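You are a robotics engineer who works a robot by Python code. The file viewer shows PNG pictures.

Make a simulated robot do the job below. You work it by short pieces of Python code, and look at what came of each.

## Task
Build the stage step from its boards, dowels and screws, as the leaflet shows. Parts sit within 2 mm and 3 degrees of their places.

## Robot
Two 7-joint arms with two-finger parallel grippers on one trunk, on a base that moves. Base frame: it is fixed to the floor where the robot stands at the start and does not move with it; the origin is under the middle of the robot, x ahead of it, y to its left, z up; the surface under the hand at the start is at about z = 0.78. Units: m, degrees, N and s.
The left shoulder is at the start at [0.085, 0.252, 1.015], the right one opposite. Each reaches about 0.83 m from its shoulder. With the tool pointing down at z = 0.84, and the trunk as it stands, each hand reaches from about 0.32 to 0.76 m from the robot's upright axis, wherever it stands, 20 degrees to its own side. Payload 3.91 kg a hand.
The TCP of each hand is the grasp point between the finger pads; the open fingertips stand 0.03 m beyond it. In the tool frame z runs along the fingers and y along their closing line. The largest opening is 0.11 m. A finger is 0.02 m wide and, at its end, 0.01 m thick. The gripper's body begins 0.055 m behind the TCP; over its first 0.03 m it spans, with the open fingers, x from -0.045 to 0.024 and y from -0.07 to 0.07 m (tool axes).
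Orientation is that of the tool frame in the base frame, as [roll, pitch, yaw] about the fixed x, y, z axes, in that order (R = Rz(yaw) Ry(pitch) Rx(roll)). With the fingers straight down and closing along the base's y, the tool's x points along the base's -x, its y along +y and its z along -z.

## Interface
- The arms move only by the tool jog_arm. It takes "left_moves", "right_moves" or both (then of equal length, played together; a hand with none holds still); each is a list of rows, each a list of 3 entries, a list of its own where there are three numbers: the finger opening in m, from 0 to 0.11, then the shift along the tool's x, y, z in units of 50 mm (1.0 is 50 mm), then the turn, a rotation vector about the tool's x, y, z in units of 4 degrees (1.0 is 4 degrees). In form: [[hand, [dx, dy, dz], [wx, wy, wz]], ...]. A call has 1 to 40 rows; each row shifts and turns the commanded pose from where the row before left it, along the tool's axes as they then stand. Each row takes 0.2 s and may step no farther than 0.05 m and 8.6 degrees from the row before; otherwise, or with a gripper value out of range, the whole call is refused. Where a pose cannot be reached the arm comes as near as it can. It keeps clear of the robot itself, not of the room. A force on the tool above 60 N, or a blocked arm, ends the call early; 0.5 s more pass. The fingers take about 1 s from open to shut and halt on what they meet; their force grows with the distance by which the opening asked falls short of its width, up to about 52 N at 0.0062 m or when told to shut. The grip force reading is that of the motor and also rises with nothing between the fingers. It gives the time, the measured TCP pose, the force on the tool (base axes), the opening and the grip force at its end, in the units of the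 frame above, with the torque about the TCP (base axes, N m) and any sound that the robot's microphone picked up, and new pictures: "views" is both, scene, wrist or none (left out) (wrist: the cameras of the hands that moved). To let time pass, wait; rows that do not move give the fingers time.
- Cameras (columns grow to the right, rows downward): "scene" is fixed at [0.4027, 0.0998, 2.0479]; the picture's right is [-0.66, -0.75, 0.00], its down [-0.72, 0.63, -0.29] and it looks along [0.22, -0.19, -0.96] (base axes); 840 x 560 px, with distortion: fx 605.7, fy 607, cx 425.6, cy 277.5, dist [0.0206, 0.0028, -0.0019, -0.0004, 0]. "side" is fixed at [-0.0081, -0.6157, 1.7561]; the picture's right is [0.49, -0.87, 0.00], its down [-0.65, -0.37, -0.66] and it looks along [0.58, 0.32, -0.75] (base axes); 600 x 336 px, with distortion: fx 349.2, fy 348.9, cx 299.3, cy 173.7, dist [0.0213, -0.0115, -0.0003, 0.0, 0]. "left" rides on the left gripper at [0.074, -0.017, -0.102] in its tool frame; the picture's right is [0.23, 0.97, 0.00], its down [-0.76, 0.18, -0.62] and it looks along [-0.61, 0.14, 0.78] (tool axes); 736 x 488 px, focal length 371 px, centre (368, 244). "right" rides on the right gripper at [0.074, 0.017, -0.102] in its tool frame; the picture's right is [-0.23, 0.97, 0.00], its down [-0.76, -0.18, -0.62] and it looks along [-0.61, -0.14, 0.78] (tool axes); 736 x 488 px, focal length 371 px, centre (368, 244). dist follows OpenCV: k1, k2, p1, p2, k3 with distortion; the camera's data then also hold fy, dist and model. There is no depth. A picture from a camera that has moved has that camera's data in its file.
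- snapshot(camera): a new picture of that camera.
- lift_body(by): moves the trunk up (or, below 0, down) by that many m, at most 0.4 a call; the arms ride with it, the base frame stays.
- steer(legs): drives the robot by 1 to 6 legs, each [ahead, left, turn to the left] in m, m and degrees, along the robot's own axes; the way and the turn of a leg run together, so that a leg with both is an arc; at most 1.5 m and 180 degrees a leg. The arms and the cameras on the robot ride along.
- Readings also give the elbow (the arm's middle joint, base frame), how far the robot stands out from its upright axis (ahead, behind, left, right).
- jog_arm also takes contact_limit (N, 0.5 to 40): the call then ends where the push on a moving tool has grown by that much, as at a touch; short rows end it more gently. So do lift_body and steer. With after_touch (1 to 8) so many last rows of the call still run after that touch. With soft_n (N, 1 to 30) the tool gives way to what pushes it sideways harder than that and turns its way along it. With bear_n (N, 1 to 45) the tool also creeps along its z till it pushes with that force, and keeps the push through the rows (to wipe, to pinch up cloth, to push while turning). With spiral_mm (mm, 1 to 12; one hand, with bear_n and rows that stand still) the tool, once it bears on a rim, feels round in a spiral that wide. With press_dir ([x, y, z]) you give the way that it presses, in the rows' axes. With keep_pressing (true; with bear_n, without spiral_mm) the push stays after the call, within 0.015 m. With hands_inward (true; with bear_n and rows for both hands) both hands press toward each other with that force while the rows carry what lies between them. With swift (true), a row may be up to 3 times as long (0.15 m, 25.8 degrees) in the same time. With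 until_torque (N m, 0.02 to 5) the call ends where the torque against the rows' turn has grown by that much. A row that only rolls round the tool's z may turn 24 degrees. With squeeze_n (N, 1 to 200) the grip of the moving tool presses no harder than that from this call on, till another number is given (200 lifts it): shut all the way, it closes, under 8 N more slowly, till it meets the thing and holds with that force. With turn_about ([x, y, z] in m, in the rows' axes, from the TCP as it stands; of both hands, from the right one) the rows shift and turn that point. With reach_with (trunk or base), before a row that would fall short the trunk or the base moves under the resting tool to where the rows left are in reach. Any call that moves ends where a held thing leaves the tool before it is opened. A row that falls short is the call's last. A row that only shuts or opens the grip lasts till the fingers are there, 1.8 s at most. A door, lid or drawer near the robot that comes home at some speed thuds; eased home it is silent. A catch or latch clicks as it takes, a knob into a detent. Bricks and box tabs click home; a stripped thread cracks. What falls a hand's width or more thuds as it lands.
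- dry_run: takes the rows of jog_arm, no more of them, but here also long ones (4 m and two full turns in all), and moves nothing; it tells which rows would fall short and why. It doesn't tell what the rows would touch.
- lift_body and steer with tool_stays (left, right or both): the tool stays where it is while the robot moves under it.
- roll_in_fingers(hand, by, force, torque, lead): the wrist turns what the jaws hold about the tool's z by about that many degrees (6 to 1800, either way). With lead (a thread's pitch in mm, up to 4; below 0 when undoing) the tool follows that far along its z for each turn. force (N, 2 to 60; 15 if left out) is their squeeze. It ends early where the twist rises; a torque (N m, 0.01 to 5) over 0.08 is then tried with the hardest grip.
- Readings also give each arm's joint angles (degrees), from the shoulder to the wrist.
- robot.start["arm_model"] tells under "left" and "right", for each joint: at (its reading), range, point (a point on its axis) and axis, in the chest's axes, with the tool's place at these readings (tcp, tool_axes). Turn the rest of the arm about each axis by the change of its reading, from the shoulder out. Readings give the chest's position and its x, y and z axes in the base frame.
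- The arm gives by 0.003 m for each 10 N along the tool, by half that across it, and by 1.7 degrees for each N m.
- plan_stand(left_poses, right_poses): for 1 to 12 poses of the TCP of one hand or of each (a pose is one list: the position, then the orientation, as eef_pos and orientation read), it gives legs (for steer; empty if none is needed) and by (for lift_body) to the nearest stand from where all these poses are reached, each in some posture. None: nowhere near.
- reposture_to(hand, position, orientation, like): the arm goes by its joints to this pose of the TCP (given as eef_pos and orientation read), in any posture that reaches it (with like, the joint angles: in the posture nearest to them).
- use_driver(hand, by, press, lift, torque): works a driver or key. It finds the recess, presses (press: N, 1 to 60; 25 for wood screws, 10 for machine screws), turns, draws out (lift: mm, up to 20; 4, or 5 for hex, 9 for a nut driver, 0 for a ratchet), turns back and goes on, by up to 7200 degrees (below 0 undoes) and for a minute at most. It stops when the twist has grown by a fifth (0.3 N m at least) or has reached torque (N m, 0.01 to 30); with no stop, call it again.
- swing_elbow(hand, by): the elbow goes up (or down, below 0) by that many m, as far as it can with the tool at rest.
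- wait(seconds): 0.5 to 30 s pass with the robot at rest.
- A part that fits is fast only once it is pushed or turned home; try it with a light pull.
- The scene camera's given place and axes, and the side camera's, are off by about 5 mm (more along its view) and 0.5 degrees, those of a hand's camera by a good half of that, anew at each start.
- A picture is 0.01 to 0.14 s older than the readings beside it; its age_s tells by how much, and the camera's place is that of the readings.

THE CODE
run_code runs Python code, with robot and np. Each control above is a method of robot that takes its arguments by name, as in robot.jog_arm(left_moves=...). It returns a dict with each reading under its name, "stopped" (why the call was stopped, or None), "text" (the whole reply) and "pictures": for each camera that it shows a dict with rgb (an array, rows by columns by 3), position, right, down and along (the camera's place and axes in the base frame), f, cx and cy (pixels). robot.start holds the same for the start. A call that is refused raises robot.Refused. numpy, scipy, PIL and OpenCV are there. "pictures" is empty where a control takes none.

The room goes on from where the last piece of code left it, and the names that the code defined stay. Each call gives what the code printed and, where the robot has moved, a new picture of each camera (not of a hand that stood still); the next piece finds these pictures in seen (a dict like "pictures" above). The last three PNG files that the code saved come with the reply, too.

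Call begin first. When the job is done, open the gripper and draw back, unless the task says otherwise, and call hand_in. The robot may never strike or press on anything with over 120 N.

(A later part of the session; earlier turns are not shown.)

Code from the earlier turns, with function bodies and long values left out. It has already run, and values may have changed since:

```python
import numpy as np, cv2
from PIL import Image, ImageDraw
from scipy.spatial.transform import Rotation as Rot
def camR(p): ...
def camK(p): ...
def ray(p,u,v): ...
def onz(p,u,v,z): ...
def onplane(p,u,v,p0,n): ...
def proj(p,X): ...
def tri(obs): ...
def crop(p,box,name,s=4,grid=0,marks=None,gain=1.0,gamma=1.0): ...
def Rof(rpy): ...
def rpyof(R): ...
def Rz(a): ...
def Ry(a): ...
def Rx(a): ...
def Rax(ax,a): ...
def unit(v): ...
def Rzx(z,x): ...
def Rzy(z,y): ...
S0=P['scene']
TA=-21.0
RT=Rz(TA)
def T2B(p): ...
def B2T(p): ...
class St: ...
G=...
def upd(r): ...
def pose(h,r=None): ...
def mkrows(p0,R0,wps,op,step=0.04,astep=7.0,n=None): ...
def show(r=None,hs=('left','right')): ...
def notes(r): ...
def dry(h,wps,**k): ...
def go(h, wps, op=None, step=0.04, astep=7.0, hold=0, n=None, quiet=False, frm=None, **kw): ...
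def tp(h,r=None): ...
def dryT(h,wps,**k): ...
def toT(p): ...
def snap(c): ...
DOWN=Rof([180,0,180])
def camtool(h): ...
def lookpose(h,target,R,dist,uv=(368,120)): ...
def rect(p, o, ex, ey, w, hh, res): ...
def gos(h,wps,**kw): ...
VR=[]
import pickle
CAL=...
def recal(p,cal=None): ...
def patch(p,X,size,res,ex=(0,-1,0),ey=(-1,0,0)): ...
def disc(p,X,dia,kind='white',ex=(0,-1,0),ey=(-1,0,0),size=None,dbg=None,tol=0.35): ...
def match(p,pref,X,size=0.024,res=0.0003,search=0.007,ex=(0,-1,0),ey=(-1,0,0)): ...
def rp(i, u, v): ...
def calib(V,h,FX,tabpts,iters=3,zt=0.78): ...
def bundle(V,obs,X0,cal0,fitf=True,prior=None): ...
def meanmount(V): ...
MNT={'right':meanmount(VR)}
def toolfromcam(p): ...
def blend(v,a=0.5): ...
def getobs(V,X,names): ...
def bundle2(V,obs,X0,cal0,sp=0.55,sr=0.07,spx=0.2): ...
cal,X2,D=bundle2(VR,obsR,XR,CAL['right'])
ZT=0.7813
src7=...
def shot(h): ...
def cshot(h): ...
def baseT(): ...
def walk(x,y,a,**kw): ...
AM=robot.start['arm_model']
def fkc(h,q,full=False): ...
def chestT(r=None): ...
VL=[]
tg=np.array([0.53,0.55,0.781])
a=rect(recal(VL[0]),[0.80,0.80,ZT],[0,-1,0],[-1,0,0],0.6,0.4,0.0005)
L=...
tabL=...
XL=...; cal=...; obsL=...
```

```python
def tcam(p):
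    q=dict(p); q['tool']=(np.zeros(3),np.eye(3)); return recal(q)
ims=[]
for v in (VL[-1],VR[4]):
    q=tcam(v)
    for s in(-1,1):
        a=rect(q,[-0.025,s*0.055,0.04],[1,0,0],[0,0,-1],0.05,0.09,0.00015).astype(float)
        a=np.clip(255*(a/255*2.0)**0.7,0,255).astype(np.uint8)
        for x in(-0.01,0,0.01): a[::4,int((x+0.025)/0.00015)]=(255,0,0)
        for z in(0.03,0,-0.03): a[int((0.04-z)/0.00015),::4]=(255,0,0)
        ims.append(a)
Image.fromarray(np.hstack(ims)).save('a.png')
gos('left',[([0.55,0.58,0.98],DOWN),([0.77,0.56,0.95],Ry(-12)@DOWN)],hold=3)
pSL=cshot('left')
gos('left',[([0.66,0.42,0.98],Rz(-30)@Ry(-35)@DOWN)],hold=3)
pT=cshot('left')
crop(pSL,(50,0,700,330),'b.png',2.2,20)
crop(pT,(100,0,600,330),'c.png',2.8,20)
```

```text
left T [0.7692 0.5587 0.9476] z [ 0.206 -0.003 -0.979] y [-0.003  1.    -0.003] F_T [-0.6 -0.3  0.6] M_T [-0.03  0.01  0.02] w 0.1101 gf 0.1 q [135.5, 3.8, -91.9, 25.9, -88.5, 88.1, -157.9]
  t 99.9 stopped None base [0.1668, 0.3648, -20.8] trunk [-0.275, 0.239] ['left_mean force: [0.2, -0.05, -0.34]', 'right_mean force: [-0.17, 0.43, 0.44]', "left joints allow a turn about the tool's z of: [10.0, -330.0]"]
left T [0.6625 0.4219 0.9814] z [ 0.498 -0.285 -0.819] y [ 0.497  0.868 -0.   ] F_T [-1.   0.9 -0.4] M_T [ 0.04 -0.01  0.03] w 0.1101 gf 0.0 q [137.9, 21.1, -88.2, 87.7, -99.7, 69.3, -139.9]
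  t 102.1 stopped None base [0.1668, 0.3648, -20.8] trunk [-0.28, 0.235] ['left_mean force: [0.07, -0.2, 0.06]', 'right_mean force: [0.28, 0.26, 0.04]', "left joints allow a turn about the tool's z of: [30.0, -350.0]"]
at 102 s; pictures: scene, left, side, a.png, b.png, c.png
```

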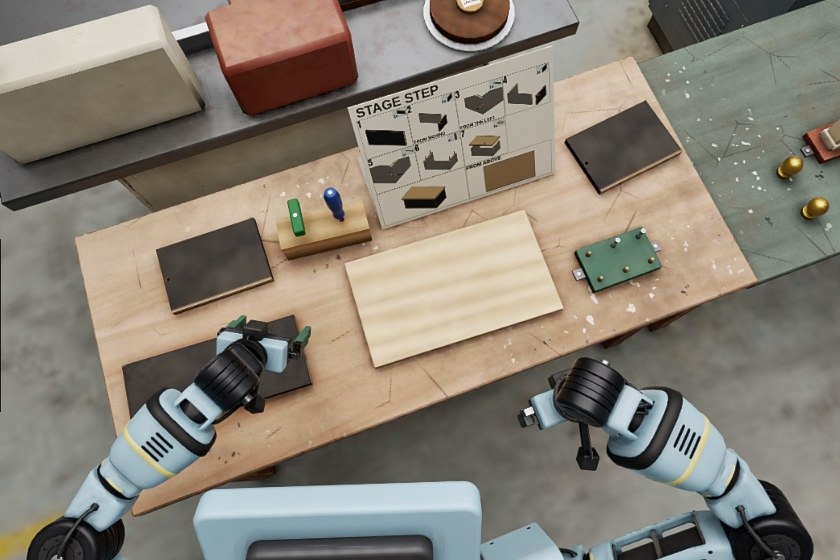

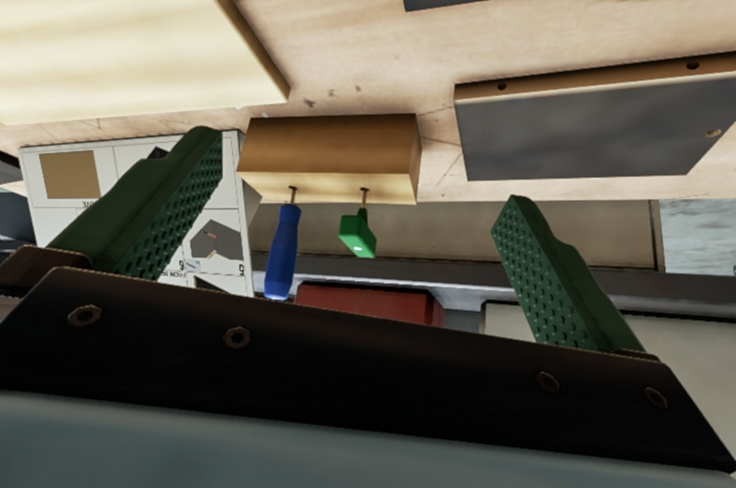

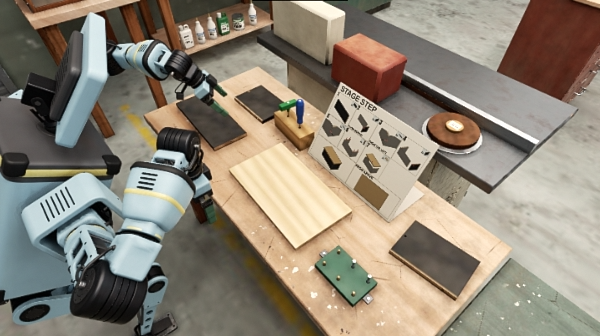

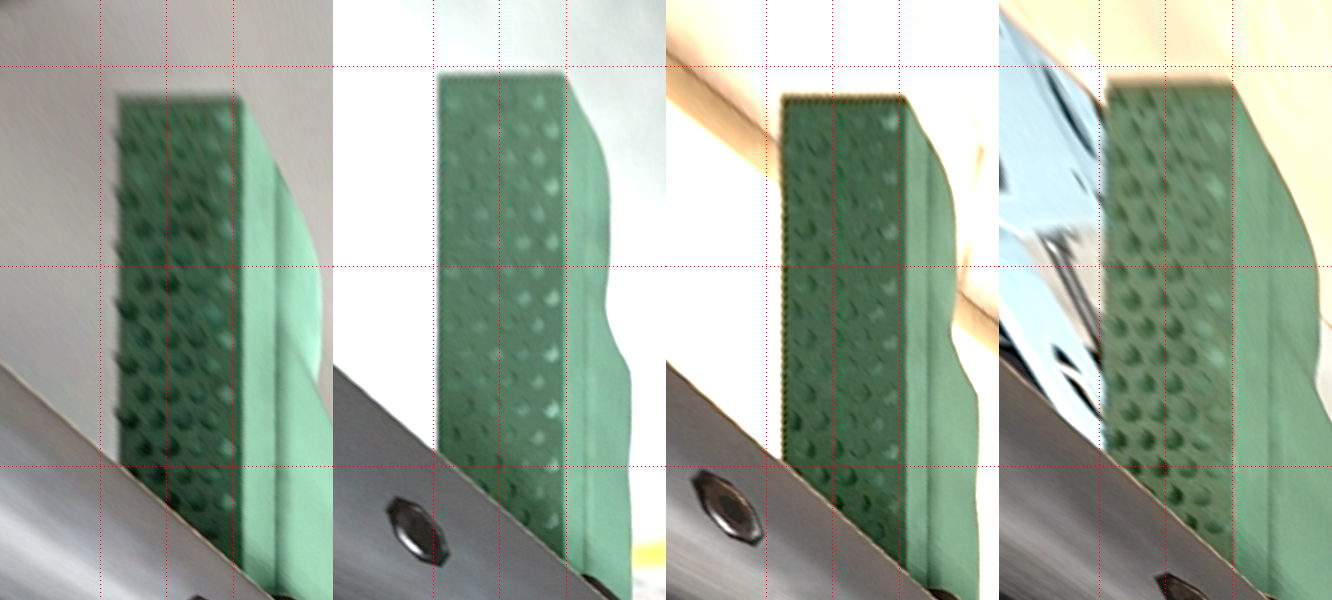

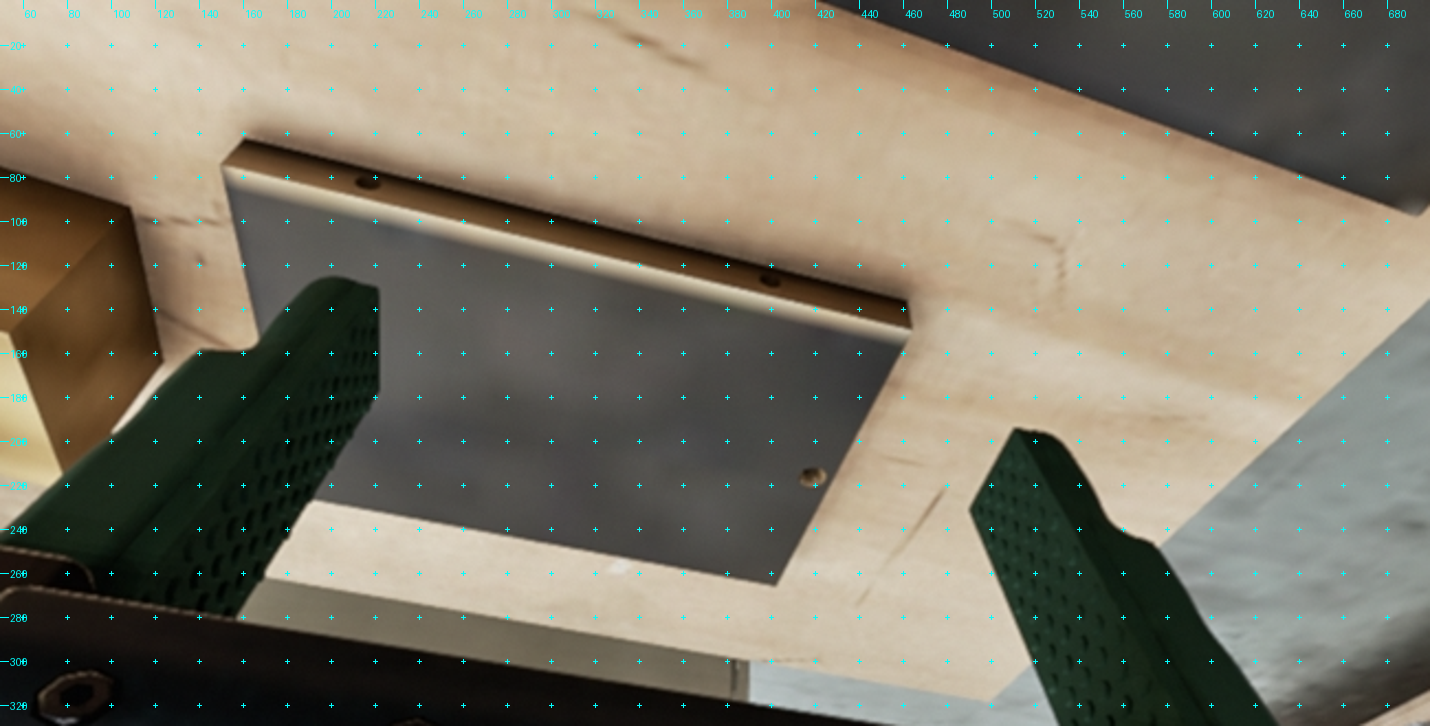

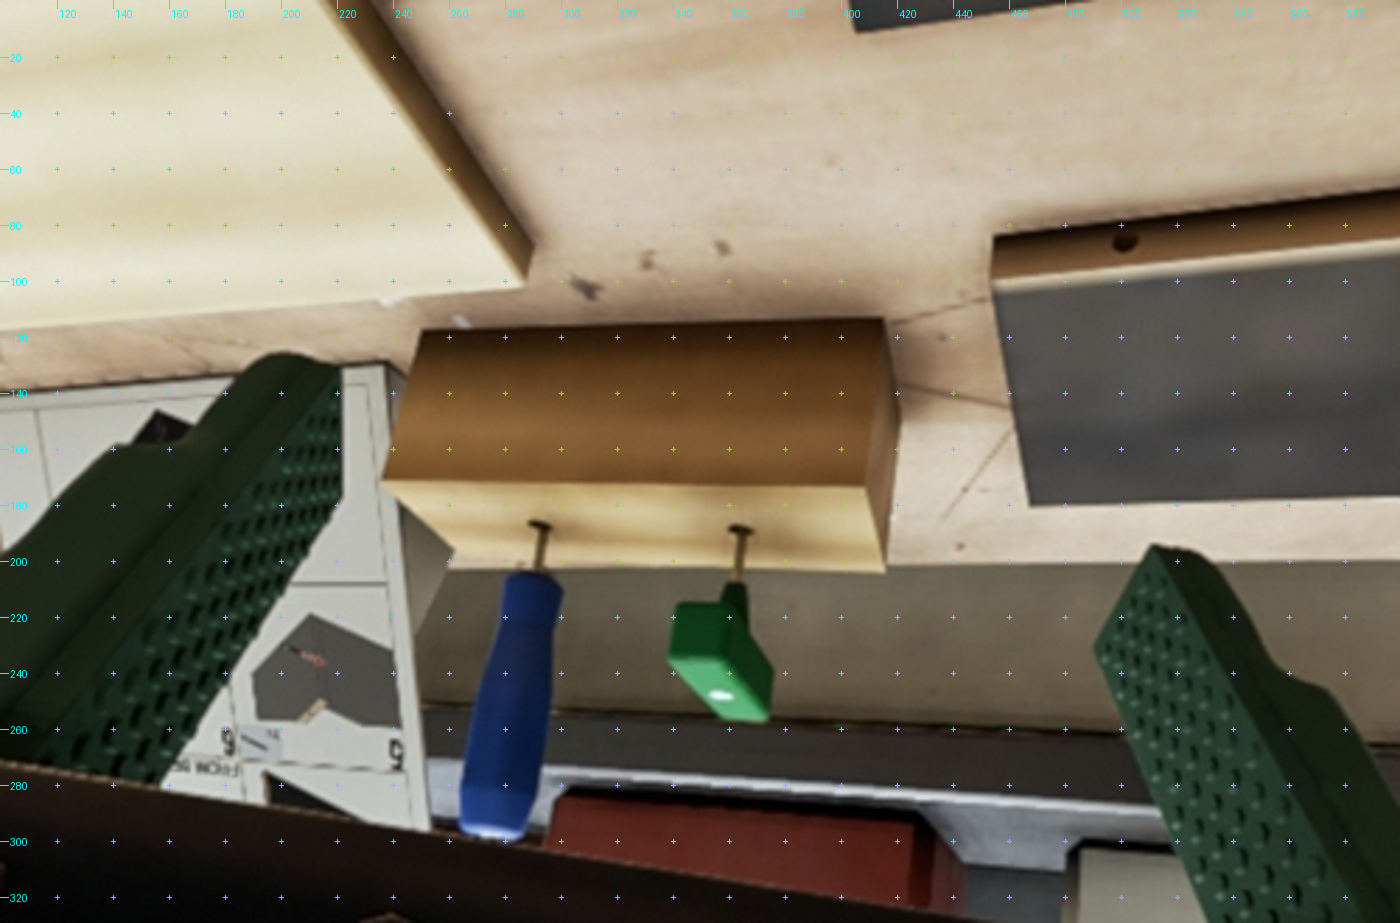

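```python
ZT=0.7805
def rgrid(p,o,ex,ey,w,hh,res,step=0.01,gain=1.0,gamma=1.0,lab=None):
    a=rect(p,o,ex,ey,w,hh,res)
    a=np.clip(255*(a/255.*gain)**gamma,0,255).astype(np.uint8); im=Image.fromarray(a); d=ImageDraw.Draw(im)
    o=np.array(o,float); ex=np.array(ex,float); ey=np.array(ey,float)
    def ticks(e,L):
        k=np.argmax(np.abs(e)); s=np.sign(e[k]); a0=o[k]; vals=np.arange(np.ceil(min(a0,a0+s*L)/step),np.floor(max(a0,a0+s*L)/step)+1)*step
        return [((v-a0)/e[k]/res,v) for v in vals]
    tx=ticks(ex,w); ty=ticks(ey,hh)
    for X,v in tx:
        d.text((X-12,0),'%.3f'%v,fill=(0,255,255))
        for Y,_ in ty: d.line([X-2,Y,X+2,Y],fill=(0,255,255)); d.line([X,Y-2,X,Y+2],fill=(0,255,255))
    for Y,v in ty: d.text((0,Y-5),'%.3f'%v,fill=(0,255,255))
    return np.array(im)
b0=onz(pSL,160,62.5,ZT); b1=onz(pSL,461.5,136,ZT); print(b0,b1,np.linalg.norm(b1-b0))
n=np.cross(unit(b1-b0),[0,0,1]); 
print(onplane(pSL,150,74,b0,n),onplane(pSL,464,148.5,b0,n),'holes',onplane(pSL,216.5,82,b0,n),onplane(pSL,399.5,126.5,b0,n))
print(onz(pSL,419,216,ZT+0.016),onz(pSL,402,265,ZT+0.016))
gos('left',[([0.62,0.33,0.90],Rz(70)@Ry(-15)@DOWN)],hold=3)
p1=cshot('left')
gos('left',[([0.70,0.50,0.95],Rz(110)@Ry(-5)@DOWN),([0.745,0.58,0.92],Rz(165)@Ry(0)@DOWN)],hold=3)
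p2=cshot('left')
crop(p1,(50,0,700,330),'b.png',2.2,20)
crop(p2,(0,0,736,330),'c.png',2,20)
```

```text
[0.8282 0.4172 0.7805] [0.8278 0.6368 0.7805] 0.21954437093598206
[0.8282 0.4174 0.7968] [0.8278 0.6369 0.7962] holes [0.8281 0.4568 0.7875] [0.8279 0.5873 0.7879]
[0.9046 0.629  0.7965] [0.9792 0.6366 0.7965]
NOT RUN: left hand would fall short: row 7 (row 7: the arm would meet the robot's body; short by 0.017 m and 13.0 degrees; no clear posture reaches the last pose from here; it does with the base 0.1 m ahead and 0.0 to the left; it does with the tool turned by [-10.0, -11.0, -4.0] degrees about the base axes; with reach_with the robot looks for a place from which the rows are in reach)
Traceback (most recent call last):
  File "code18", line 20, in <module>
    gos('left',[([0.62,0.33,0.90],Rz(70)@Ry(-15)@DOWN)],hold=3)
    ~~~^^^^^^^^^^^^^^^^^^^^^^^^^^^^^^^^^^^^^^^^^^^^^^^^^^^^^^^^
  File "code6", line 5, in gos
    print('NOT RUN:',t); raise RuntimeError('reach')
                         ^^^^^^^^^^^^^^^^^^^^^^^^^^^
RuntimeError: reach
at 102 s; pictures: scene, side
```

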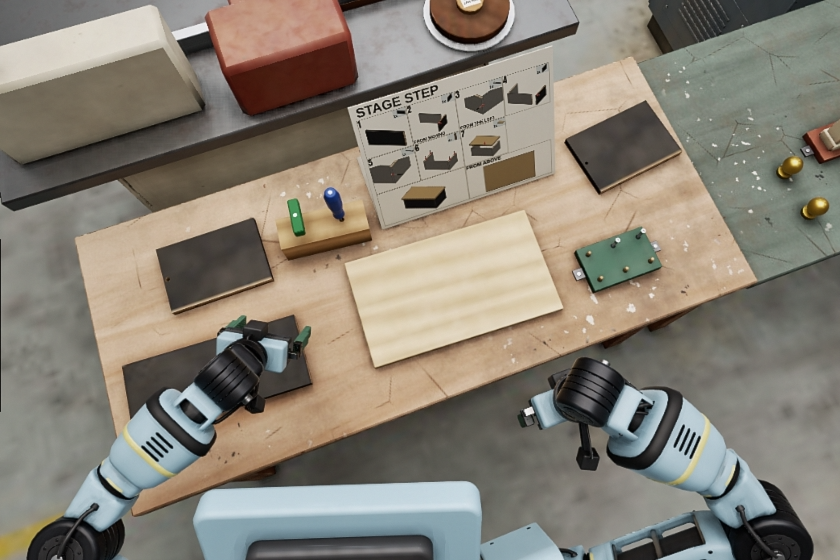

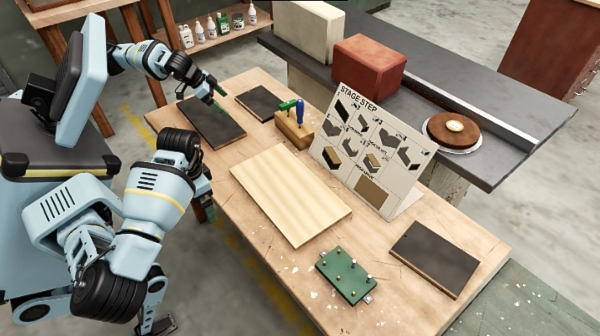

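```python
gos('left',[([0.66,0.56,0.95],Rz(30)@DOWN),([0.68,0.58,0.93],Rz(110)@DOWN),([0.73,0.60,0.92],Rz(165)@DOWN)],hold=3)
p2=cshot('left')
gos('right',[([0.55,0.15,1.0],Rz(40)@DOWN),([0.64,0.33,0.89],Rz(90)@Ry(-20)@DOWN)],hold=3)
p1=cshot('right')
crop(p1,(50,0,700,330),'b.png',2.2,20)
crop(p2,(0,0,736,330),'c.png',2,20)
```

```text
left T [0.7275 0.5984 0.9195] z [ 0.003 -0.003 -1.   ] y [-0.261 -0.965  0.002] F_T [0.  0.2 0. ] M_T [ 0.   -0.03 -0.02] w 0.1101 gf 0.0 q [135.8, 12.6, -99.1, 37.2, -78.0, 94.4, 8.8]
  t 108.8 stopped None base [0.1668, 0.3648, -20.8] trunk [-0.28, 0.235] ['left_mean force: [0.29, 0.15, 0.25]', 'right_mean force: [-0.04, -0.08, -0.03]', "left joints allow a turn about the tool's z of: [180.0, -160.0]"]
NOT RUN: right hand would fall short: row 6, 7 (row 6: joint 2 at its end (1 is at the shoulder); short by 0.023 m and 5.0 degrees; another posture of the arm reaches the last pose; with reach_with the robot looks for a place from which the rows are in reach)
Traceback (most recent call last):
  File "code19", line 4, in <module>
    gos('right',[([0.55,0.15,1.0],Rz(40)@DOWN),([0.64,0.33,0.89],Rz(90)@Ry(-20)@DOWN)],hold=3)
    ~~~^^^^^^^^^^^^^^^^^^^^^^^^^^^^^^^^^^^^^^^^^^^^^^^^^^^^^^^^^^^^^^^^^^^^^^^^^^^^^^^^^^^^^^^
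  File "code6", line 5, in gos
    print('NOT RUN:',t); raise RuntimeError('reach')
                         ^^^^^^^^^^^^^^^^^^^^^^^^^^^
RuntimeError: reach
at 109 s; pictures: scene, left, side
```

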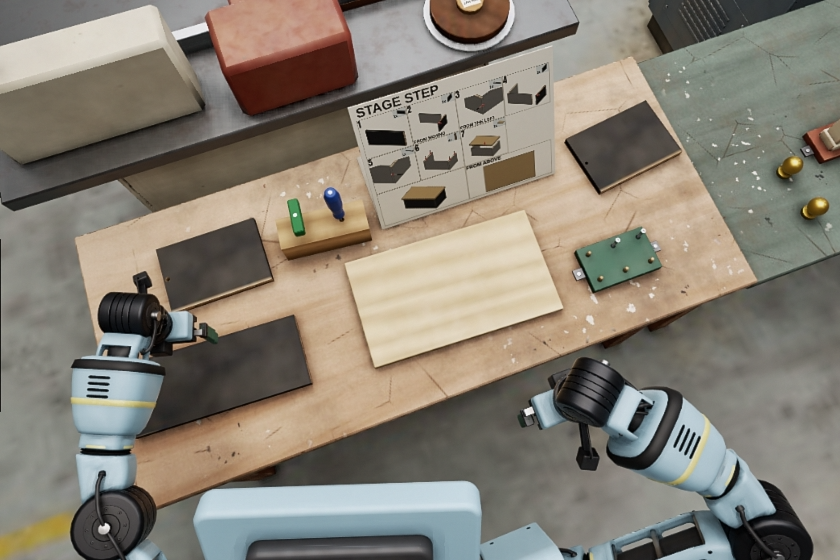

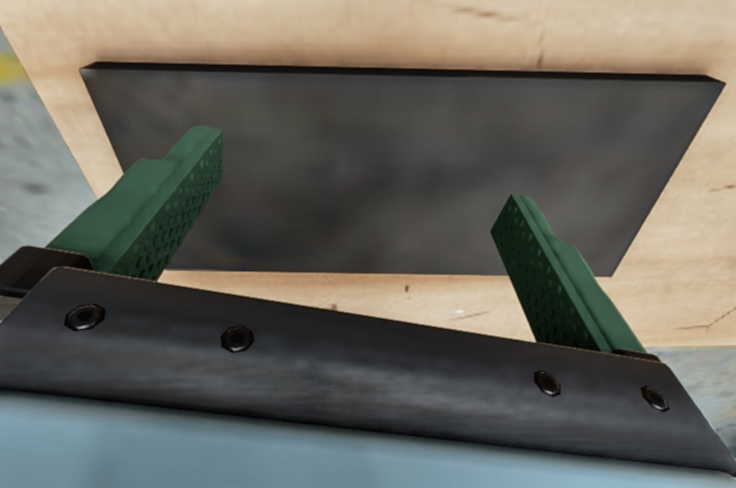

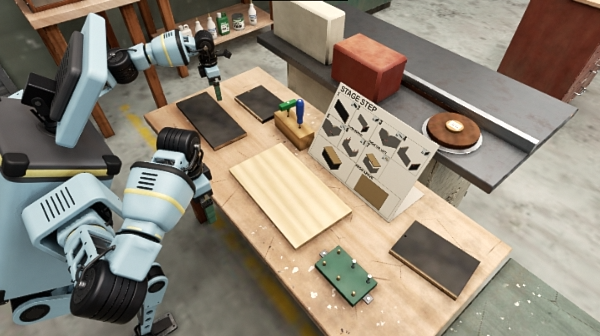

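```python
src8=r'''
LIM=np.array(AM['left']['range'])
def ik(h,p,R,q0,chest=None,it=60,wq=0.0,qref=None):
    c,C=chest or chestT(); pc=C.T@(np.array(p)-c); Rc=C.T@R; q=np.array(q0,float)
    for k in range(it):
        P,RR,ps,ax=fkc(h,q,True); e=np.r_[pc-P,0.3*Rot.from_matrix(Rc@RR.T).as_rotvec()]
        J=np.vstack([np.cross(ax,P-ps).T,0.3*ax.T]); 
        Ji=J.T@np.linalg.inv(J@J.T+1e-4*np.eye(6)); dq=Ji@e
        m=np.minimum(q-LIM[:,0],LIM[:,1]-q); g=np.sign(LIM.mean(1)-q)*np.clip(1-m/35,0,1)**2*0.25
        if qref is not None: g=g+wq*np.radians(np.array(qref)-q)
        if k<it-8: dq=dq+(np.eye(7)-np.linalg.pinv(J)@J)@g
        s=np.abs(dq).max(); 
        if s>0.3: dq*=0.3/s
        q=np.clip(q+np.degrees(dq),LIM[:,0],LIM[:,1])
    P,RR,ps,ax=fkc(h,q,True); e=np.r_[pc-P,0.3*Rot.from_matrix(Rc@RR.T).as_rotvec()]
    return q,np.linalg.norm(e),c+C@ps[3],np.minimum(q-LIM[:,0],LIM[:,1]-q).min()
def iks(h,p,R,chest=None,n=24,seed=0,pr=True):
    rng=np.random.default_rng(seed); out=[]
    for i in range(n):
        q,e,el,m=ik(h,p,R,rng.uniform(LIM[:,0]*0.8+LIM[:,1]*.2,LIM[:,1]*0.8+LIM[:,0]*.2),chest)
        if e<1e-3 and not any(np.abs(q-o[0]).max()<25 for o in out): out.append((q,el,m))
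    out.sort(key=lambda o:-o[2])
    if pr:
        for q,el,m in out: print('   q',q.round(0),'elbow',el.round(2),'margin %.0f'%m)
    return out
def repost(h,p,R,like=None):
    kw={} if like is None else {'like':[float(x) for x in like]}
    r=upd(robot.reposture_to(hand=h,position=[float(x) for x in T2B(p)],orientation=[float(x) for x in rpyof(RT@R)],**kw)); show(r,(h,)); return r
def chest_at(x,y,a,local=None):
    b=baseT(); c,C=chestT(); cl=Rz(-b[2])@(c-[b[0],b[1],0]); Cl=Rz(-b[2])@C
    if local is not None: cl,Cl=local
    return Rz(a)@cl+[x,y,0],Rz(a)@Cl
'''
open('h8.py','w').write(src8); exec(src8)
print(chestT())
print('right down'); o=iks('right',[0.50,0.15,1.0],DOWN)
print('right look'); o=iks('right',[0.64,0.33,0.89],Rz(90)@Ry(-20)@DOWN)
print('left down'); o=iks('left',[0.50,0.65,1.0],DOWN)
FWD=Ry(-90)@DOWN
print(FWD)
print('left fwd'); o=iks('left',[0.47,0.6,0.79],FWD@Rz(90),chest_at(-0.15,0.4,0))
```

```text
(array([0.0954, 0.399 , 1.0296]), array([[ 0.822 , -0.0047,  0.5695],
       [ 0.0038,  1.    ,  0.0027],
       [-0.5695,  0.    ,  0.822 ]]))
right down
   q [-16. 131.  70. 108. 117. -93.  55.] elbow [ 0.3  -0.09  1.16] margin 16
   q [ -13.  131.   66.  108.  -62.   91. -126.] elbow [ 0.3  -0.08  1.17] margin 16
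   q [ 152.   51.  -94.  108.  -68.  101. -121.] elbow [ 0.32 -0.09  1.12] margin 14
   q [ 151.   51.  -94.  108.  112. -101.   59.] elbow [ 0.32 -0.09  1.12] margin 14
right look
   q [ 139.   23. -105.   76.  119.  -69.  -42.] elbow [0.42 0.05 1.09] margin 31
   q [ 144.   21. -113.   76.  -54.   65.  135.] elbow [0.42 0.05 1.11] margin 26
   q [ 109.   17.  -54.   76.   79. -100.  -38.] elbow [0.43 0.07 0.95] margin 15
left down
   q [-16. 131.  70. 108. 117. -93.  55.] elbow [0.3  0.88 1.16] margin 16
   q [ -13.  132.   66.  108.  -62.   91. -126.] elbow [0.3  0.88 1.17] margin 15
   q [ 152.   51.  -94.  108.  -68.  101. -122.] elbow [0.32 0.89 1.12] margin 14
   q [ 151.   51.  -94.  108.  111. -101.   58.] elbow [0.32 0.89 1.12] margin 14
[[-0. -0.  1.]
 [ 0.  1.  0.]
 [-1.  0. -0.]]
left fwd
   q [ 48.  24. -30. 110. -40. -41. -28.] elbow [0.03 0.77 0.72] margin 34
   q [ 65.  39. -57. 110. -41. -56.  -4.] elbow [0.09 0.84 0.79] margin 34
   q [ 112.   42. -116.  110.  -30.  -78.   29.] elbow [0.19 0.85 0.94] margin 31
   q [ 40.   2. -10. 110. -23. -27. -67.] elbow [-0.01  0.66  0.69] margin 25
   q [ 110.   42. -114.  110.  149.   78. -153.] elbow [0.19 0.85 0.94] margin 15
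   q [-58. 144.  49. 110. -25. -83.  38.] elbow [0.22 0.83 0.99] margin 3
at 109 s; pictures: none, as the robot has not moved
```

```python
print('front far corners',onz(p2,80,69.5,ZT+0.016),onz(p2,726,83.5,ZT+0.016),'near',onz(p2,611,276,ZT+0.016))
print('block',onz(pT,250.5,117.5,ZT),onz(pT,415,113,ZT),onz(pT,421,148,ZT))
print('key dot',tri([(pT,357,247.5),(toT(S0),294.3,214.3)]),'hole',tri([(pT,292.5,187.5),(toT(S0),341,219)]))
q=recal(VL[-1]); print('edge',onz(q,531,2,ZT),onz(q,416,318,ZT))
q=recal(VR[-1]); print('edge',onz(q,503.5,10,ZT),onz(q,503.5,280,ZT))
y0=0.5
res=[]
for hd in (0,-20,-40,-60):
  for bx in (-0.2,-0.1,0.0,0.1):
    for by in (0.55,0.65,0.75,0.85,0.95):
        ch=chest_at(bx,by,hd)
        q1,e1,el1,m1=ik('left',[0.58,y0,0.905],Rz(0)@DOWN,[140,30,-90,80,-70,90,-100],ch,it=40)
        if e1>1e-3: continue
        q2,e2,el2,m2=ik('right',[0.33,y0,0.856],FWD,[60,40,-50,110,-40,-50,-60],ch,it=40)
        q3,e3,el3,m3=ik('right',[0.47,y0,0.856],FWD,q2,ch,it=30)
        if max(e2,e3)<1e-3: res.append((min(m1,m2,m3),hd,bx,by,q1.round(),q2.round(),el2.round(2)))
res.sort(key=lambda r:-r[0])
for r_ in res[:14]: print(r_)
```

```text
front far corners [0.7524 0.7575 0.7965] [0.7344 0.3954 0.7965] near [0.5845 0.4036 0.7965]
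block [0.8436 0.1874 0.7805] [0.8629 0.3746 0.7805] [0.9269 0.3683 0.7805]
key dot (array([0.8828, 0.3228, 0.9179]), [0.0026664776988733515, 0.0026664776988732314]) hole (array([0.8713, 0.2386, 0.8536]), [0.004558587681817528, 0.004558587681817544])
edge [0.4633 0.4822 0.7805] [0.4617 0.685  0.7805]
edge [ 0.4611 -0.3728  0.7805] [ 0.4608 -0.0497  0.7805]
(np.float64(22.67013266352997), -60, 0.1, 0.95, array([ 141.,   27., -105.,   73.,  -74.,   88.,  -77.]), array([ 51.,  24., -31., 121.,  63., -32., -25.]), array([-0.13,  0.59,  0.73]))
(np.float64(20.223909374850834), -60, 0.0, 0.95, array([ 140.,   27., -108.,   53.,  -73.,   89.,  -96.]), array([ 59.,   8., -35., 106.,  55., -35., -28.]), array([-0.12,  0.6 ,  0.72]))
(np.float64(18.14278508438594), -20, -0.1, 0.55, array([ 140.,   23., -105.,   63.,  -74.,   89., -122.]), array([ 42.,  -3., -64., 121., -55., -58.,  44.]), array([-0.04,  0.31,  0.69]))
(np.float64(16.23672205645135), -40, -0.1, 0.75, array([ 139.,   24., -107.,   53.,  -73.,   89., -113.]), array([ 45.,   0., -44., 120.,  -6., -38.,  12.]), array([-0.12,  0.46,  0.69]))
(np.float64(15.303697391836), -60, 0.0, 0.85, array([ 143.,   47., -105.,   83.,  -78.,   90.,  -86.]), array([ 50.,   4., -42., 117.,  32., -36., -14.]), array([-0.12,  0.55,  0.7 ]))
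(np.float64(12.115655766294594), -20, -0.1, 0.65, array([ 136.,    1., -105.,   35.,  -72.,   92., -128.]), array([ 33.,   2., -46., 132., -37., -46.,  28.]), array([-0.09,  0.39,  0.68]))
(np.float64(11.677194745361192), -40, -0.1, 0.65, array([ 142.,   43., -106.,   76.,  -77.,   90., -109.]), array([ 46.,  -5., -60., 117., -30., -43.,  30.]), array([-0.1 ,  0.39,  0.7 ]))
(np.float64(10.410760399546637), -60, 0.0, 0.75, array([ 144.,   65., -102.,  103.,  -81.,   94.,  -83.]), array([ 42.,  -1., -54., 123.,  10., -38.,  -2.]), array([-0.12,  0.51,  0.69]))
(np.float64(10.370010583896743), -20, 0.0, 0.55, array([ 142.,   31., -101.,   91.,  -76.,   88., -102.]), array([ 17.,  -1., -67., 134., -69., -48.,  37.]), array([-0.08,  0.35,  0.7 ]))
(np.float64(10.341179474536176), -60, 0.1, 0.85, array([ 143.,   45., -102.,   99.,  -77.,   89.,  -68.]), array([ 38.,  15., -34., 134.,  41., -39., -18.]), array([-0.11,  0.57,  0.69]))
(np.float64(9.472124974919524), -40, 0.0, 0.65, array([ 143.,   47., -102.,   99.,  -78.,   90.,  -90.]), array([ 23.,  -1., -57., 135., -27., -39.,  11.]), array([-0.12,  0.45,  0.69]))
(np.float64(9.428445299372697), -40, 0.0, 0.85, array([ 139.,    9., -105.,   50.,  -71.,   89., -101.]), array([ 35.,  15., -25., 135.,  22., -37.,  -4.]), array([-0.12,  0.52,  0.69]))
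(np.float64(8.33652830118686), -40, 0.0, 0.55, array([ 144.,   65., -100.,  112.,  -80.,   94.,  -93.]), array([ 21.,  -7., -73., 125., -52., -41.,  26.]), array([-0.1,  0.4,  0.7]))
(np.float64(7.038554890565905), -40, 0.1, 0.55, array([144.,  64., -96., 131., -77.,  93., -74.]), array([ -6.,   2., -70., 137., -58., -23.,  16.]), array([-0.15,  0.45,  0.76]))
at 109 s; pictures: none, as the robot has not moved
```

```python
XE=0.462
o=iks('right',[0.40,0.10,1.02],DOWN)
like=[q for q,el,m in o if q[0]>90 and q[5]>0][0]
repost('right',[0.40,0.10,1.02],DOWN,like)
gos('left',[([0.66,0.60,0.93],Rz(177)@DOWN)])
walk(0.11,0.42,0)
gos('left',[([0.772,0.575,0.86],Rz(177.15)@DOWN)],hold=2)
p=cshot('left')
print(onz(p,80,69.5,ZT+0.016))
Image.fromarray(rgrid(p,[0.85,0.80,ZT+0.016],[0,-1,0],[-1,0,0],0.45,0.3,0.0004,0.02)).save('a.png')
```

```text
q [  7. 117.  57. 125. 124. -96.  56.] elbow [ 0.21 -0.14  1.16] margin 19
   q [  19.  122.   41.  125.  -52.   89. -129.] elbow [ 0.19 -0.12  1.2 ] margin 19
   q [ 153.   67.  -83.  125.  -61.  109. -116.] elbow [ 0.25 -0.15  1.1 ] margin 6
   q [ 153.   67.  -83.  125.  119. -109.   64.] elbow [ 0.25 -0.15  1.1 ] margin 6
right T [0.4004 0.1012 1.0203] z [ 0.     0.003 -1.   ] y [0.003 1.    0.003] F_T [ 0.2 -0.2  0.1] M_T [0. 0. 0.] w 0.1102 gf 0.1 q [127.0, 65.2, -59.6, 127.2, -66.8, 115.0, -111.8]
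  t 114.9 stopped None base [0.1668, 0.3648, -20.8] trunk [-0.28, 0.235] []
left T [0.6613 0.6003 0.9307] z [-0.001  0.005 -1.   ] y [-0.052 -0.999 -0.005] F_T [-0.1  0.1 -0.2] M_T [-0.03  0.04 -0.01] w 0.1101 gf 0.0 q [131.4, 27.3, -90.2, 68.6, -84.8, 96.1, 38.3]
  t 115.7 stopped None base [0.1668, 0.3648, -20.8] trunk [-0.297, 0.218] ["left joints allow a turn about the tool's z of: [210.0, -130.0]"]
base [0.1134 0.4178 0.2   ] None []
left T [0.7733 0.5756 0.8617] z [ 0.  0. -1.] y [-0.045 -0.999 -0.   ] F_T [-0.   0.1 -1. ] M_T [-0.03 -0.01 -0.01] w 0.1101 gf 0.1 q [124.9, 18.0, -90.8, 57.5, -88.7, 90.5, 36.8]
  t 119.0 stopped None base [0.256, 0.3493, -20.8] trunk [-0.297, 0.218] ['left_mean force: [0.09, -0.47, -0.16]', 'right_mean force: [-0.34, -0.12, -0.03]', "left joints allow a turn about the tool's z of: [200.0, -130.0]"]
[0.7838 0.6975 0.7965]
at 119 s; pictures: scene, right, left, side, a.png
```

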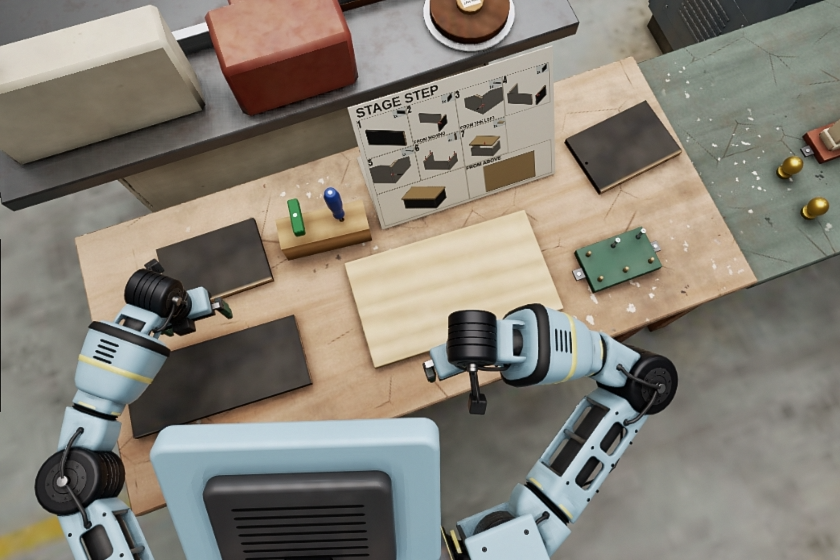

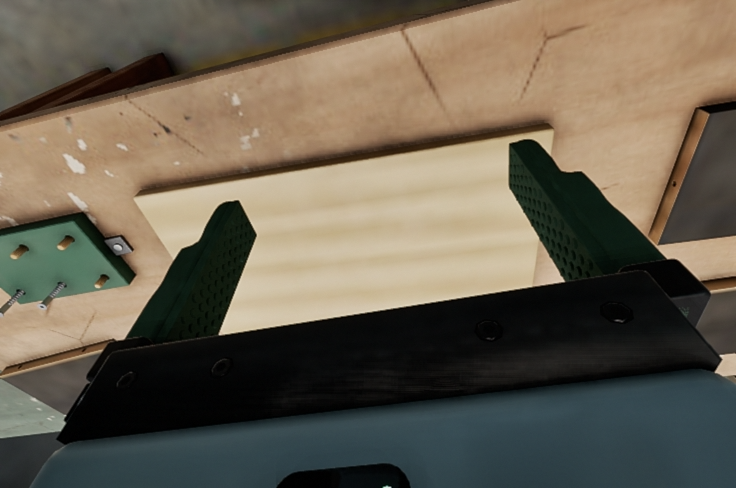

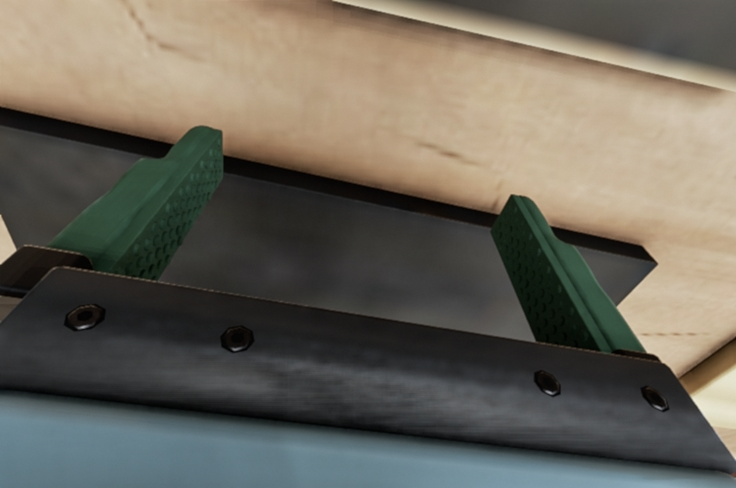

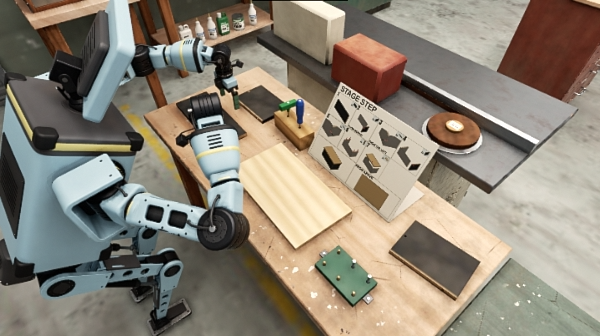

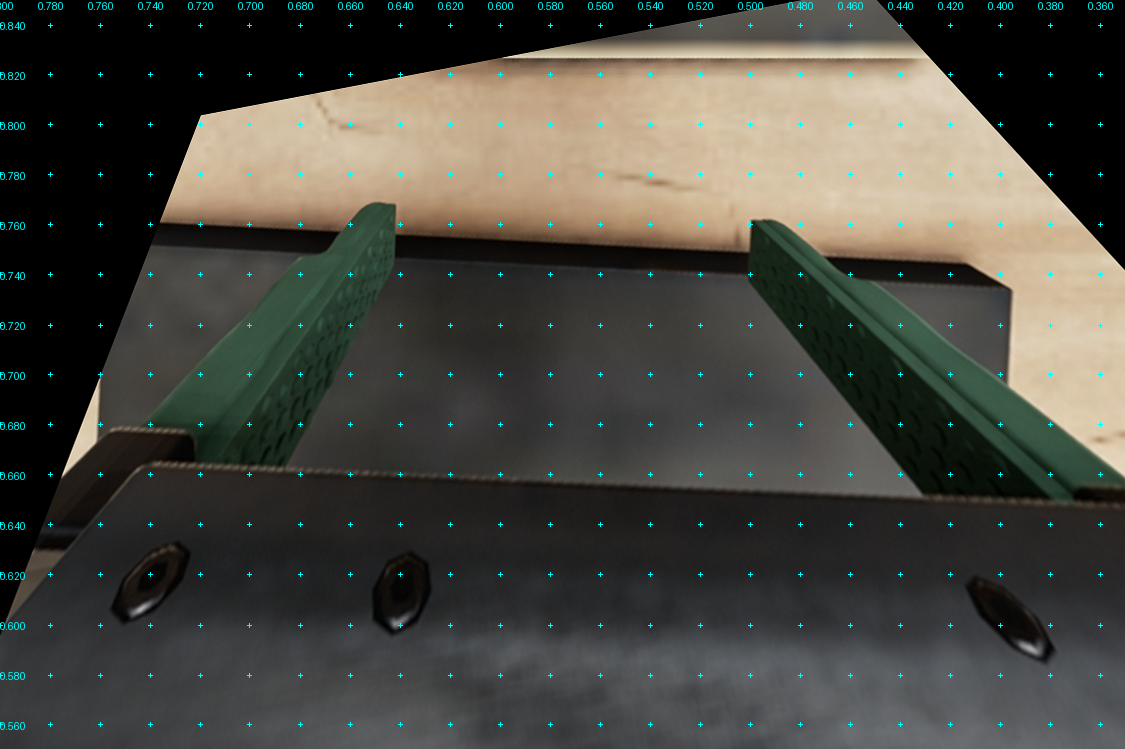

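```python
src9=r'''
def rel(h,d=(0,0,0),rot=None,about=None,op=None,**kw):
    # relative move in table axes; rot = rotation matrix in table axes, about a point
    p,R=tp(h); d=np.array(d,float)
    if rot is None: return go(h,[(p+d,R)],op=op,**kw)
    a=p if about is None else np.array(about,float)
    rv=Rot.from_matrix(rot).as_rotvec(); astep=kw.get('astep',7.0); step=kw.get('step',0.04)
    L=np.linalg.norm(d)+np.linalg.norm(np.cross(rv,p-a))
    k=kw.pop('k',None) or max(1,int(np.ceil(max(np.degrees(np.linalg.norm(rv))/astep,L/step)*1.02)))
    W=[]
    for i in range(1,k+1):
        Q=Rot.from_rotvec(rv*i/k).as_matrix(); W.append((a+Q@(p-a)+d*i/k,Q@R))
    return go(h,W,op=op,n=1,**kw)
def grip(h,o,n=1,**kw):
    r=upd(robot.jog_arm(**{h+'_moves':[[float(o),[0,0,0],[0,0,0]]]*n},**kw)); G.open[h]=o; show(r,(h,)); return r
def force(t=0.6):
    r=upd(robot.wait(seconds=t))
    out={h:(B2T(r.get(h+'_mean force',r[h+'_ft_force'])),B2T(r[h+'_torque'])) for h in('left','right')}
    print(' '.join('%s F %s M %s'%(h,out[h][0].round(1),out[h][1].round(2)) for h in out)); return out
'''
open('h9.py','w').write(src9); exec(src9)
go('left',[([0.770,0.576,0.82],Rz(177.15)@DOWN)],step=0.02)
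rel('left',[0,0,-0.02],step=0.002,contact_limit=3)
force()
rel('left',[0,0,0.005],hold=2)
```

```text
left T [0.7699 0.5761 0.8192] z [ 0.002  0.002 -1.   ] y [-0.054 -0.999 -0.002] F_T [0.2 0.3 0. ] M_T [-0.   -0.02 -0.02] w 0.1101 gf 0.1 q [123.1, 19.2, -92.1, 60.4, -89.8, 87.4, 37.8]
  t 120.0 stopped None base [0.256, 0.3493, -20.8] trunk [-0.294, 0.22] ["left joints allow a turn about the tool's z of: [210.0, -130.0]"]
left T [0.769  0.5767 0.8105] z [ 0.002 -0.    -1.   ] y [-0.054 -0.999 -0.   ] F_T [0.  0.2 0.3] M_T [-0.01 -0.    0.  ] w 0.1101 gf 0.1 q [122.3, 19.2, -92.3, 60.1, -90.2, 86.6, 37.6]
  t 121.9 stopped stopped in row 7 (left hand): the force on the tool changed by as much as was asked; the commanded pose now lies on the row's line, as far along as the tool got base [0.256, 0.3493, -20.8] trunk [-0.29, 0.224] ["left joints allow a turn about the tool's z of: [210.0, -130.0]", "stopped in row 7 (left hand): the force on the tool changed by as much as was asked; the commanded pose now lies on the row's line, as far along as the tool got"]
left F [-0.1 -0.1  0. ] M [0.   0.02 0.03] right F [-0.3  0.2  0.1] M [-0.   -0.04 -0.03]
left T [0.7689 0.5767 0.8139] z [ 0.002 -0.    -1.   ] y [-0.054 -0.999 -0.   ] F_T [-0.4  0.  -0.3] M_T [ 0.03  0.02 -0.01] w 0.1101 gf 0.0 q [122.6, 19.2, -92.1, 60.2, -90.0, 87.0, 37.6]
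  t 123.2 stopped None base [0.256, 0.3493, -20.8] trunk [-0.29, 0.224] ['left_mean force: [0.38, 0.34, 0.43]', 'right_mean force: [0.53, 0.14, 0.0]', "left joints allow a turn about the tool's z of: [210.0, -130.0]"]
at 123 s; pictures: scene, left, side
```

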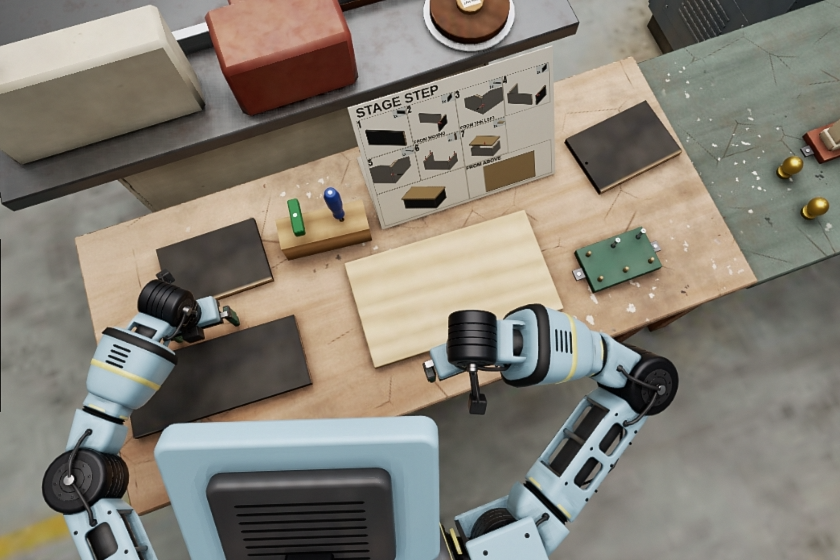

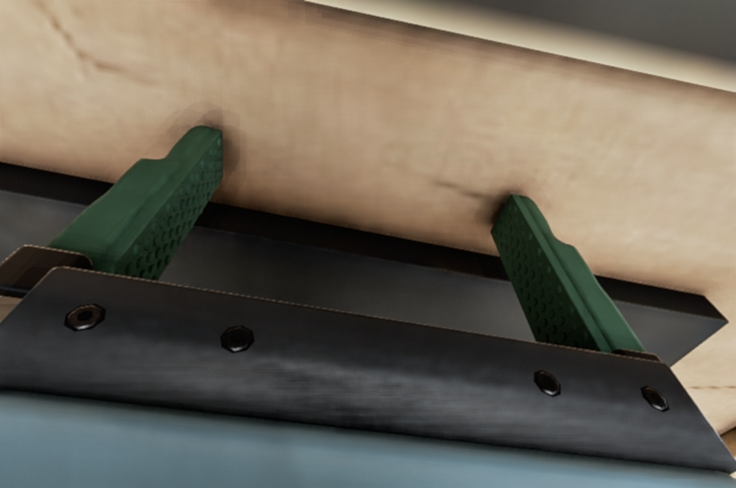

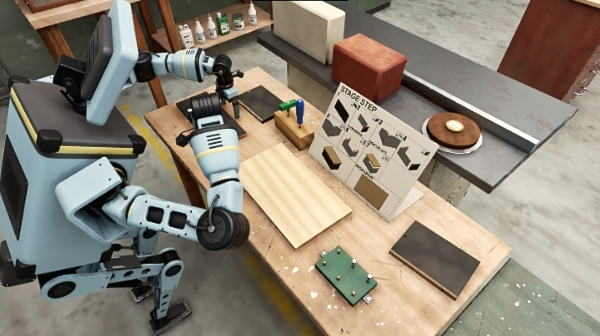

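```python
ZT=0.7802
gos('left',[([0.74,0.576,0.814],Rz(177.5)@DOWN),([0.68,0.576,0.814],Rz(180)@DOWN),([0.567,0.576,0.814],Rz(180)@DOWN)],step=0.008,contact_limit=15)
force()
rel('left',[0.012,0,0]); rel('left',[0.0,0,0.12],hold=2)
p=cshot('left')
Image.fromarray(rgrid(p,[0.65,0.80,ZT+0.016],[0,-1,0],[-1,0,0],0.45,0.3,0.0004,0.02)).save('a.png')
```

```text
left T [0.5674 0.5754 0.815 ] z [ 0.005  0.003 -1.   ] y [ 0.002 -1.    -0.003] F_T [ 2.5 -0.4  0.8] M_T [ 0.02 -0.    0.04] w 0.1101 gf 0.0 q [123.1, 40.5, -93.0, 117.1, -92.7, 87.2, 76.6]
  t 131.7 stopped None base [0.256, 0.3493, -20.8] trunk [-0.29, 0.224] ["left joints allow a turn about the tool's z of: [240.0, -90.0]"]
left F [ 1.4 -0.1  0.5] M [ 0.04 -0.02  0.03] right F [ 0.   0.3 -0. ] M [ 0.    0.   -0.01]
left T [0.5786 0.5761 0.8144] z [ 0.002  0.002 -1.   ] y [ 0.002 -1.    -0.002] F_T [ 0.7 -0.4 -0.4] M_T [-0.01  0.01  0.  ] w 0.1101 gf 0.0 q [123.1, 39.8, -92.5, 114.6, -92.4, 87.6, 74.7]
  t 133.0 stopped None base [0.256, 0.3493, -20.8] trunk [-0.281, 0.233] ["left joints allow a turn about the tool's z of: [240.0, -90.0]"]
left T [0.5816 0.5762 0.9367] z [ 0.003  0.002 -1.   ] y [ 0.002 -1.    -0.002] F_T [1.1 0.7 0.4] M_T [ 0.02 -0.02  0.01] w 0.1101 gf 0.1 q [133.5, 38.7, -83.3, 111.4, -79.0, 98.9, 73.7]
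  t 134.2 stopped None base [0.256, 0.3493, -20.8] trunk [-0.279, 0.236] ['left_mean force: [0.35, 0.58, 0.84]', 'right_mean force: [0.21, 0.11, -0.02]', "left joints allow a turn about the tool's z of: [240.0, -100.0]"]
at 134 s; pictures: scene, left, side, a.png
```

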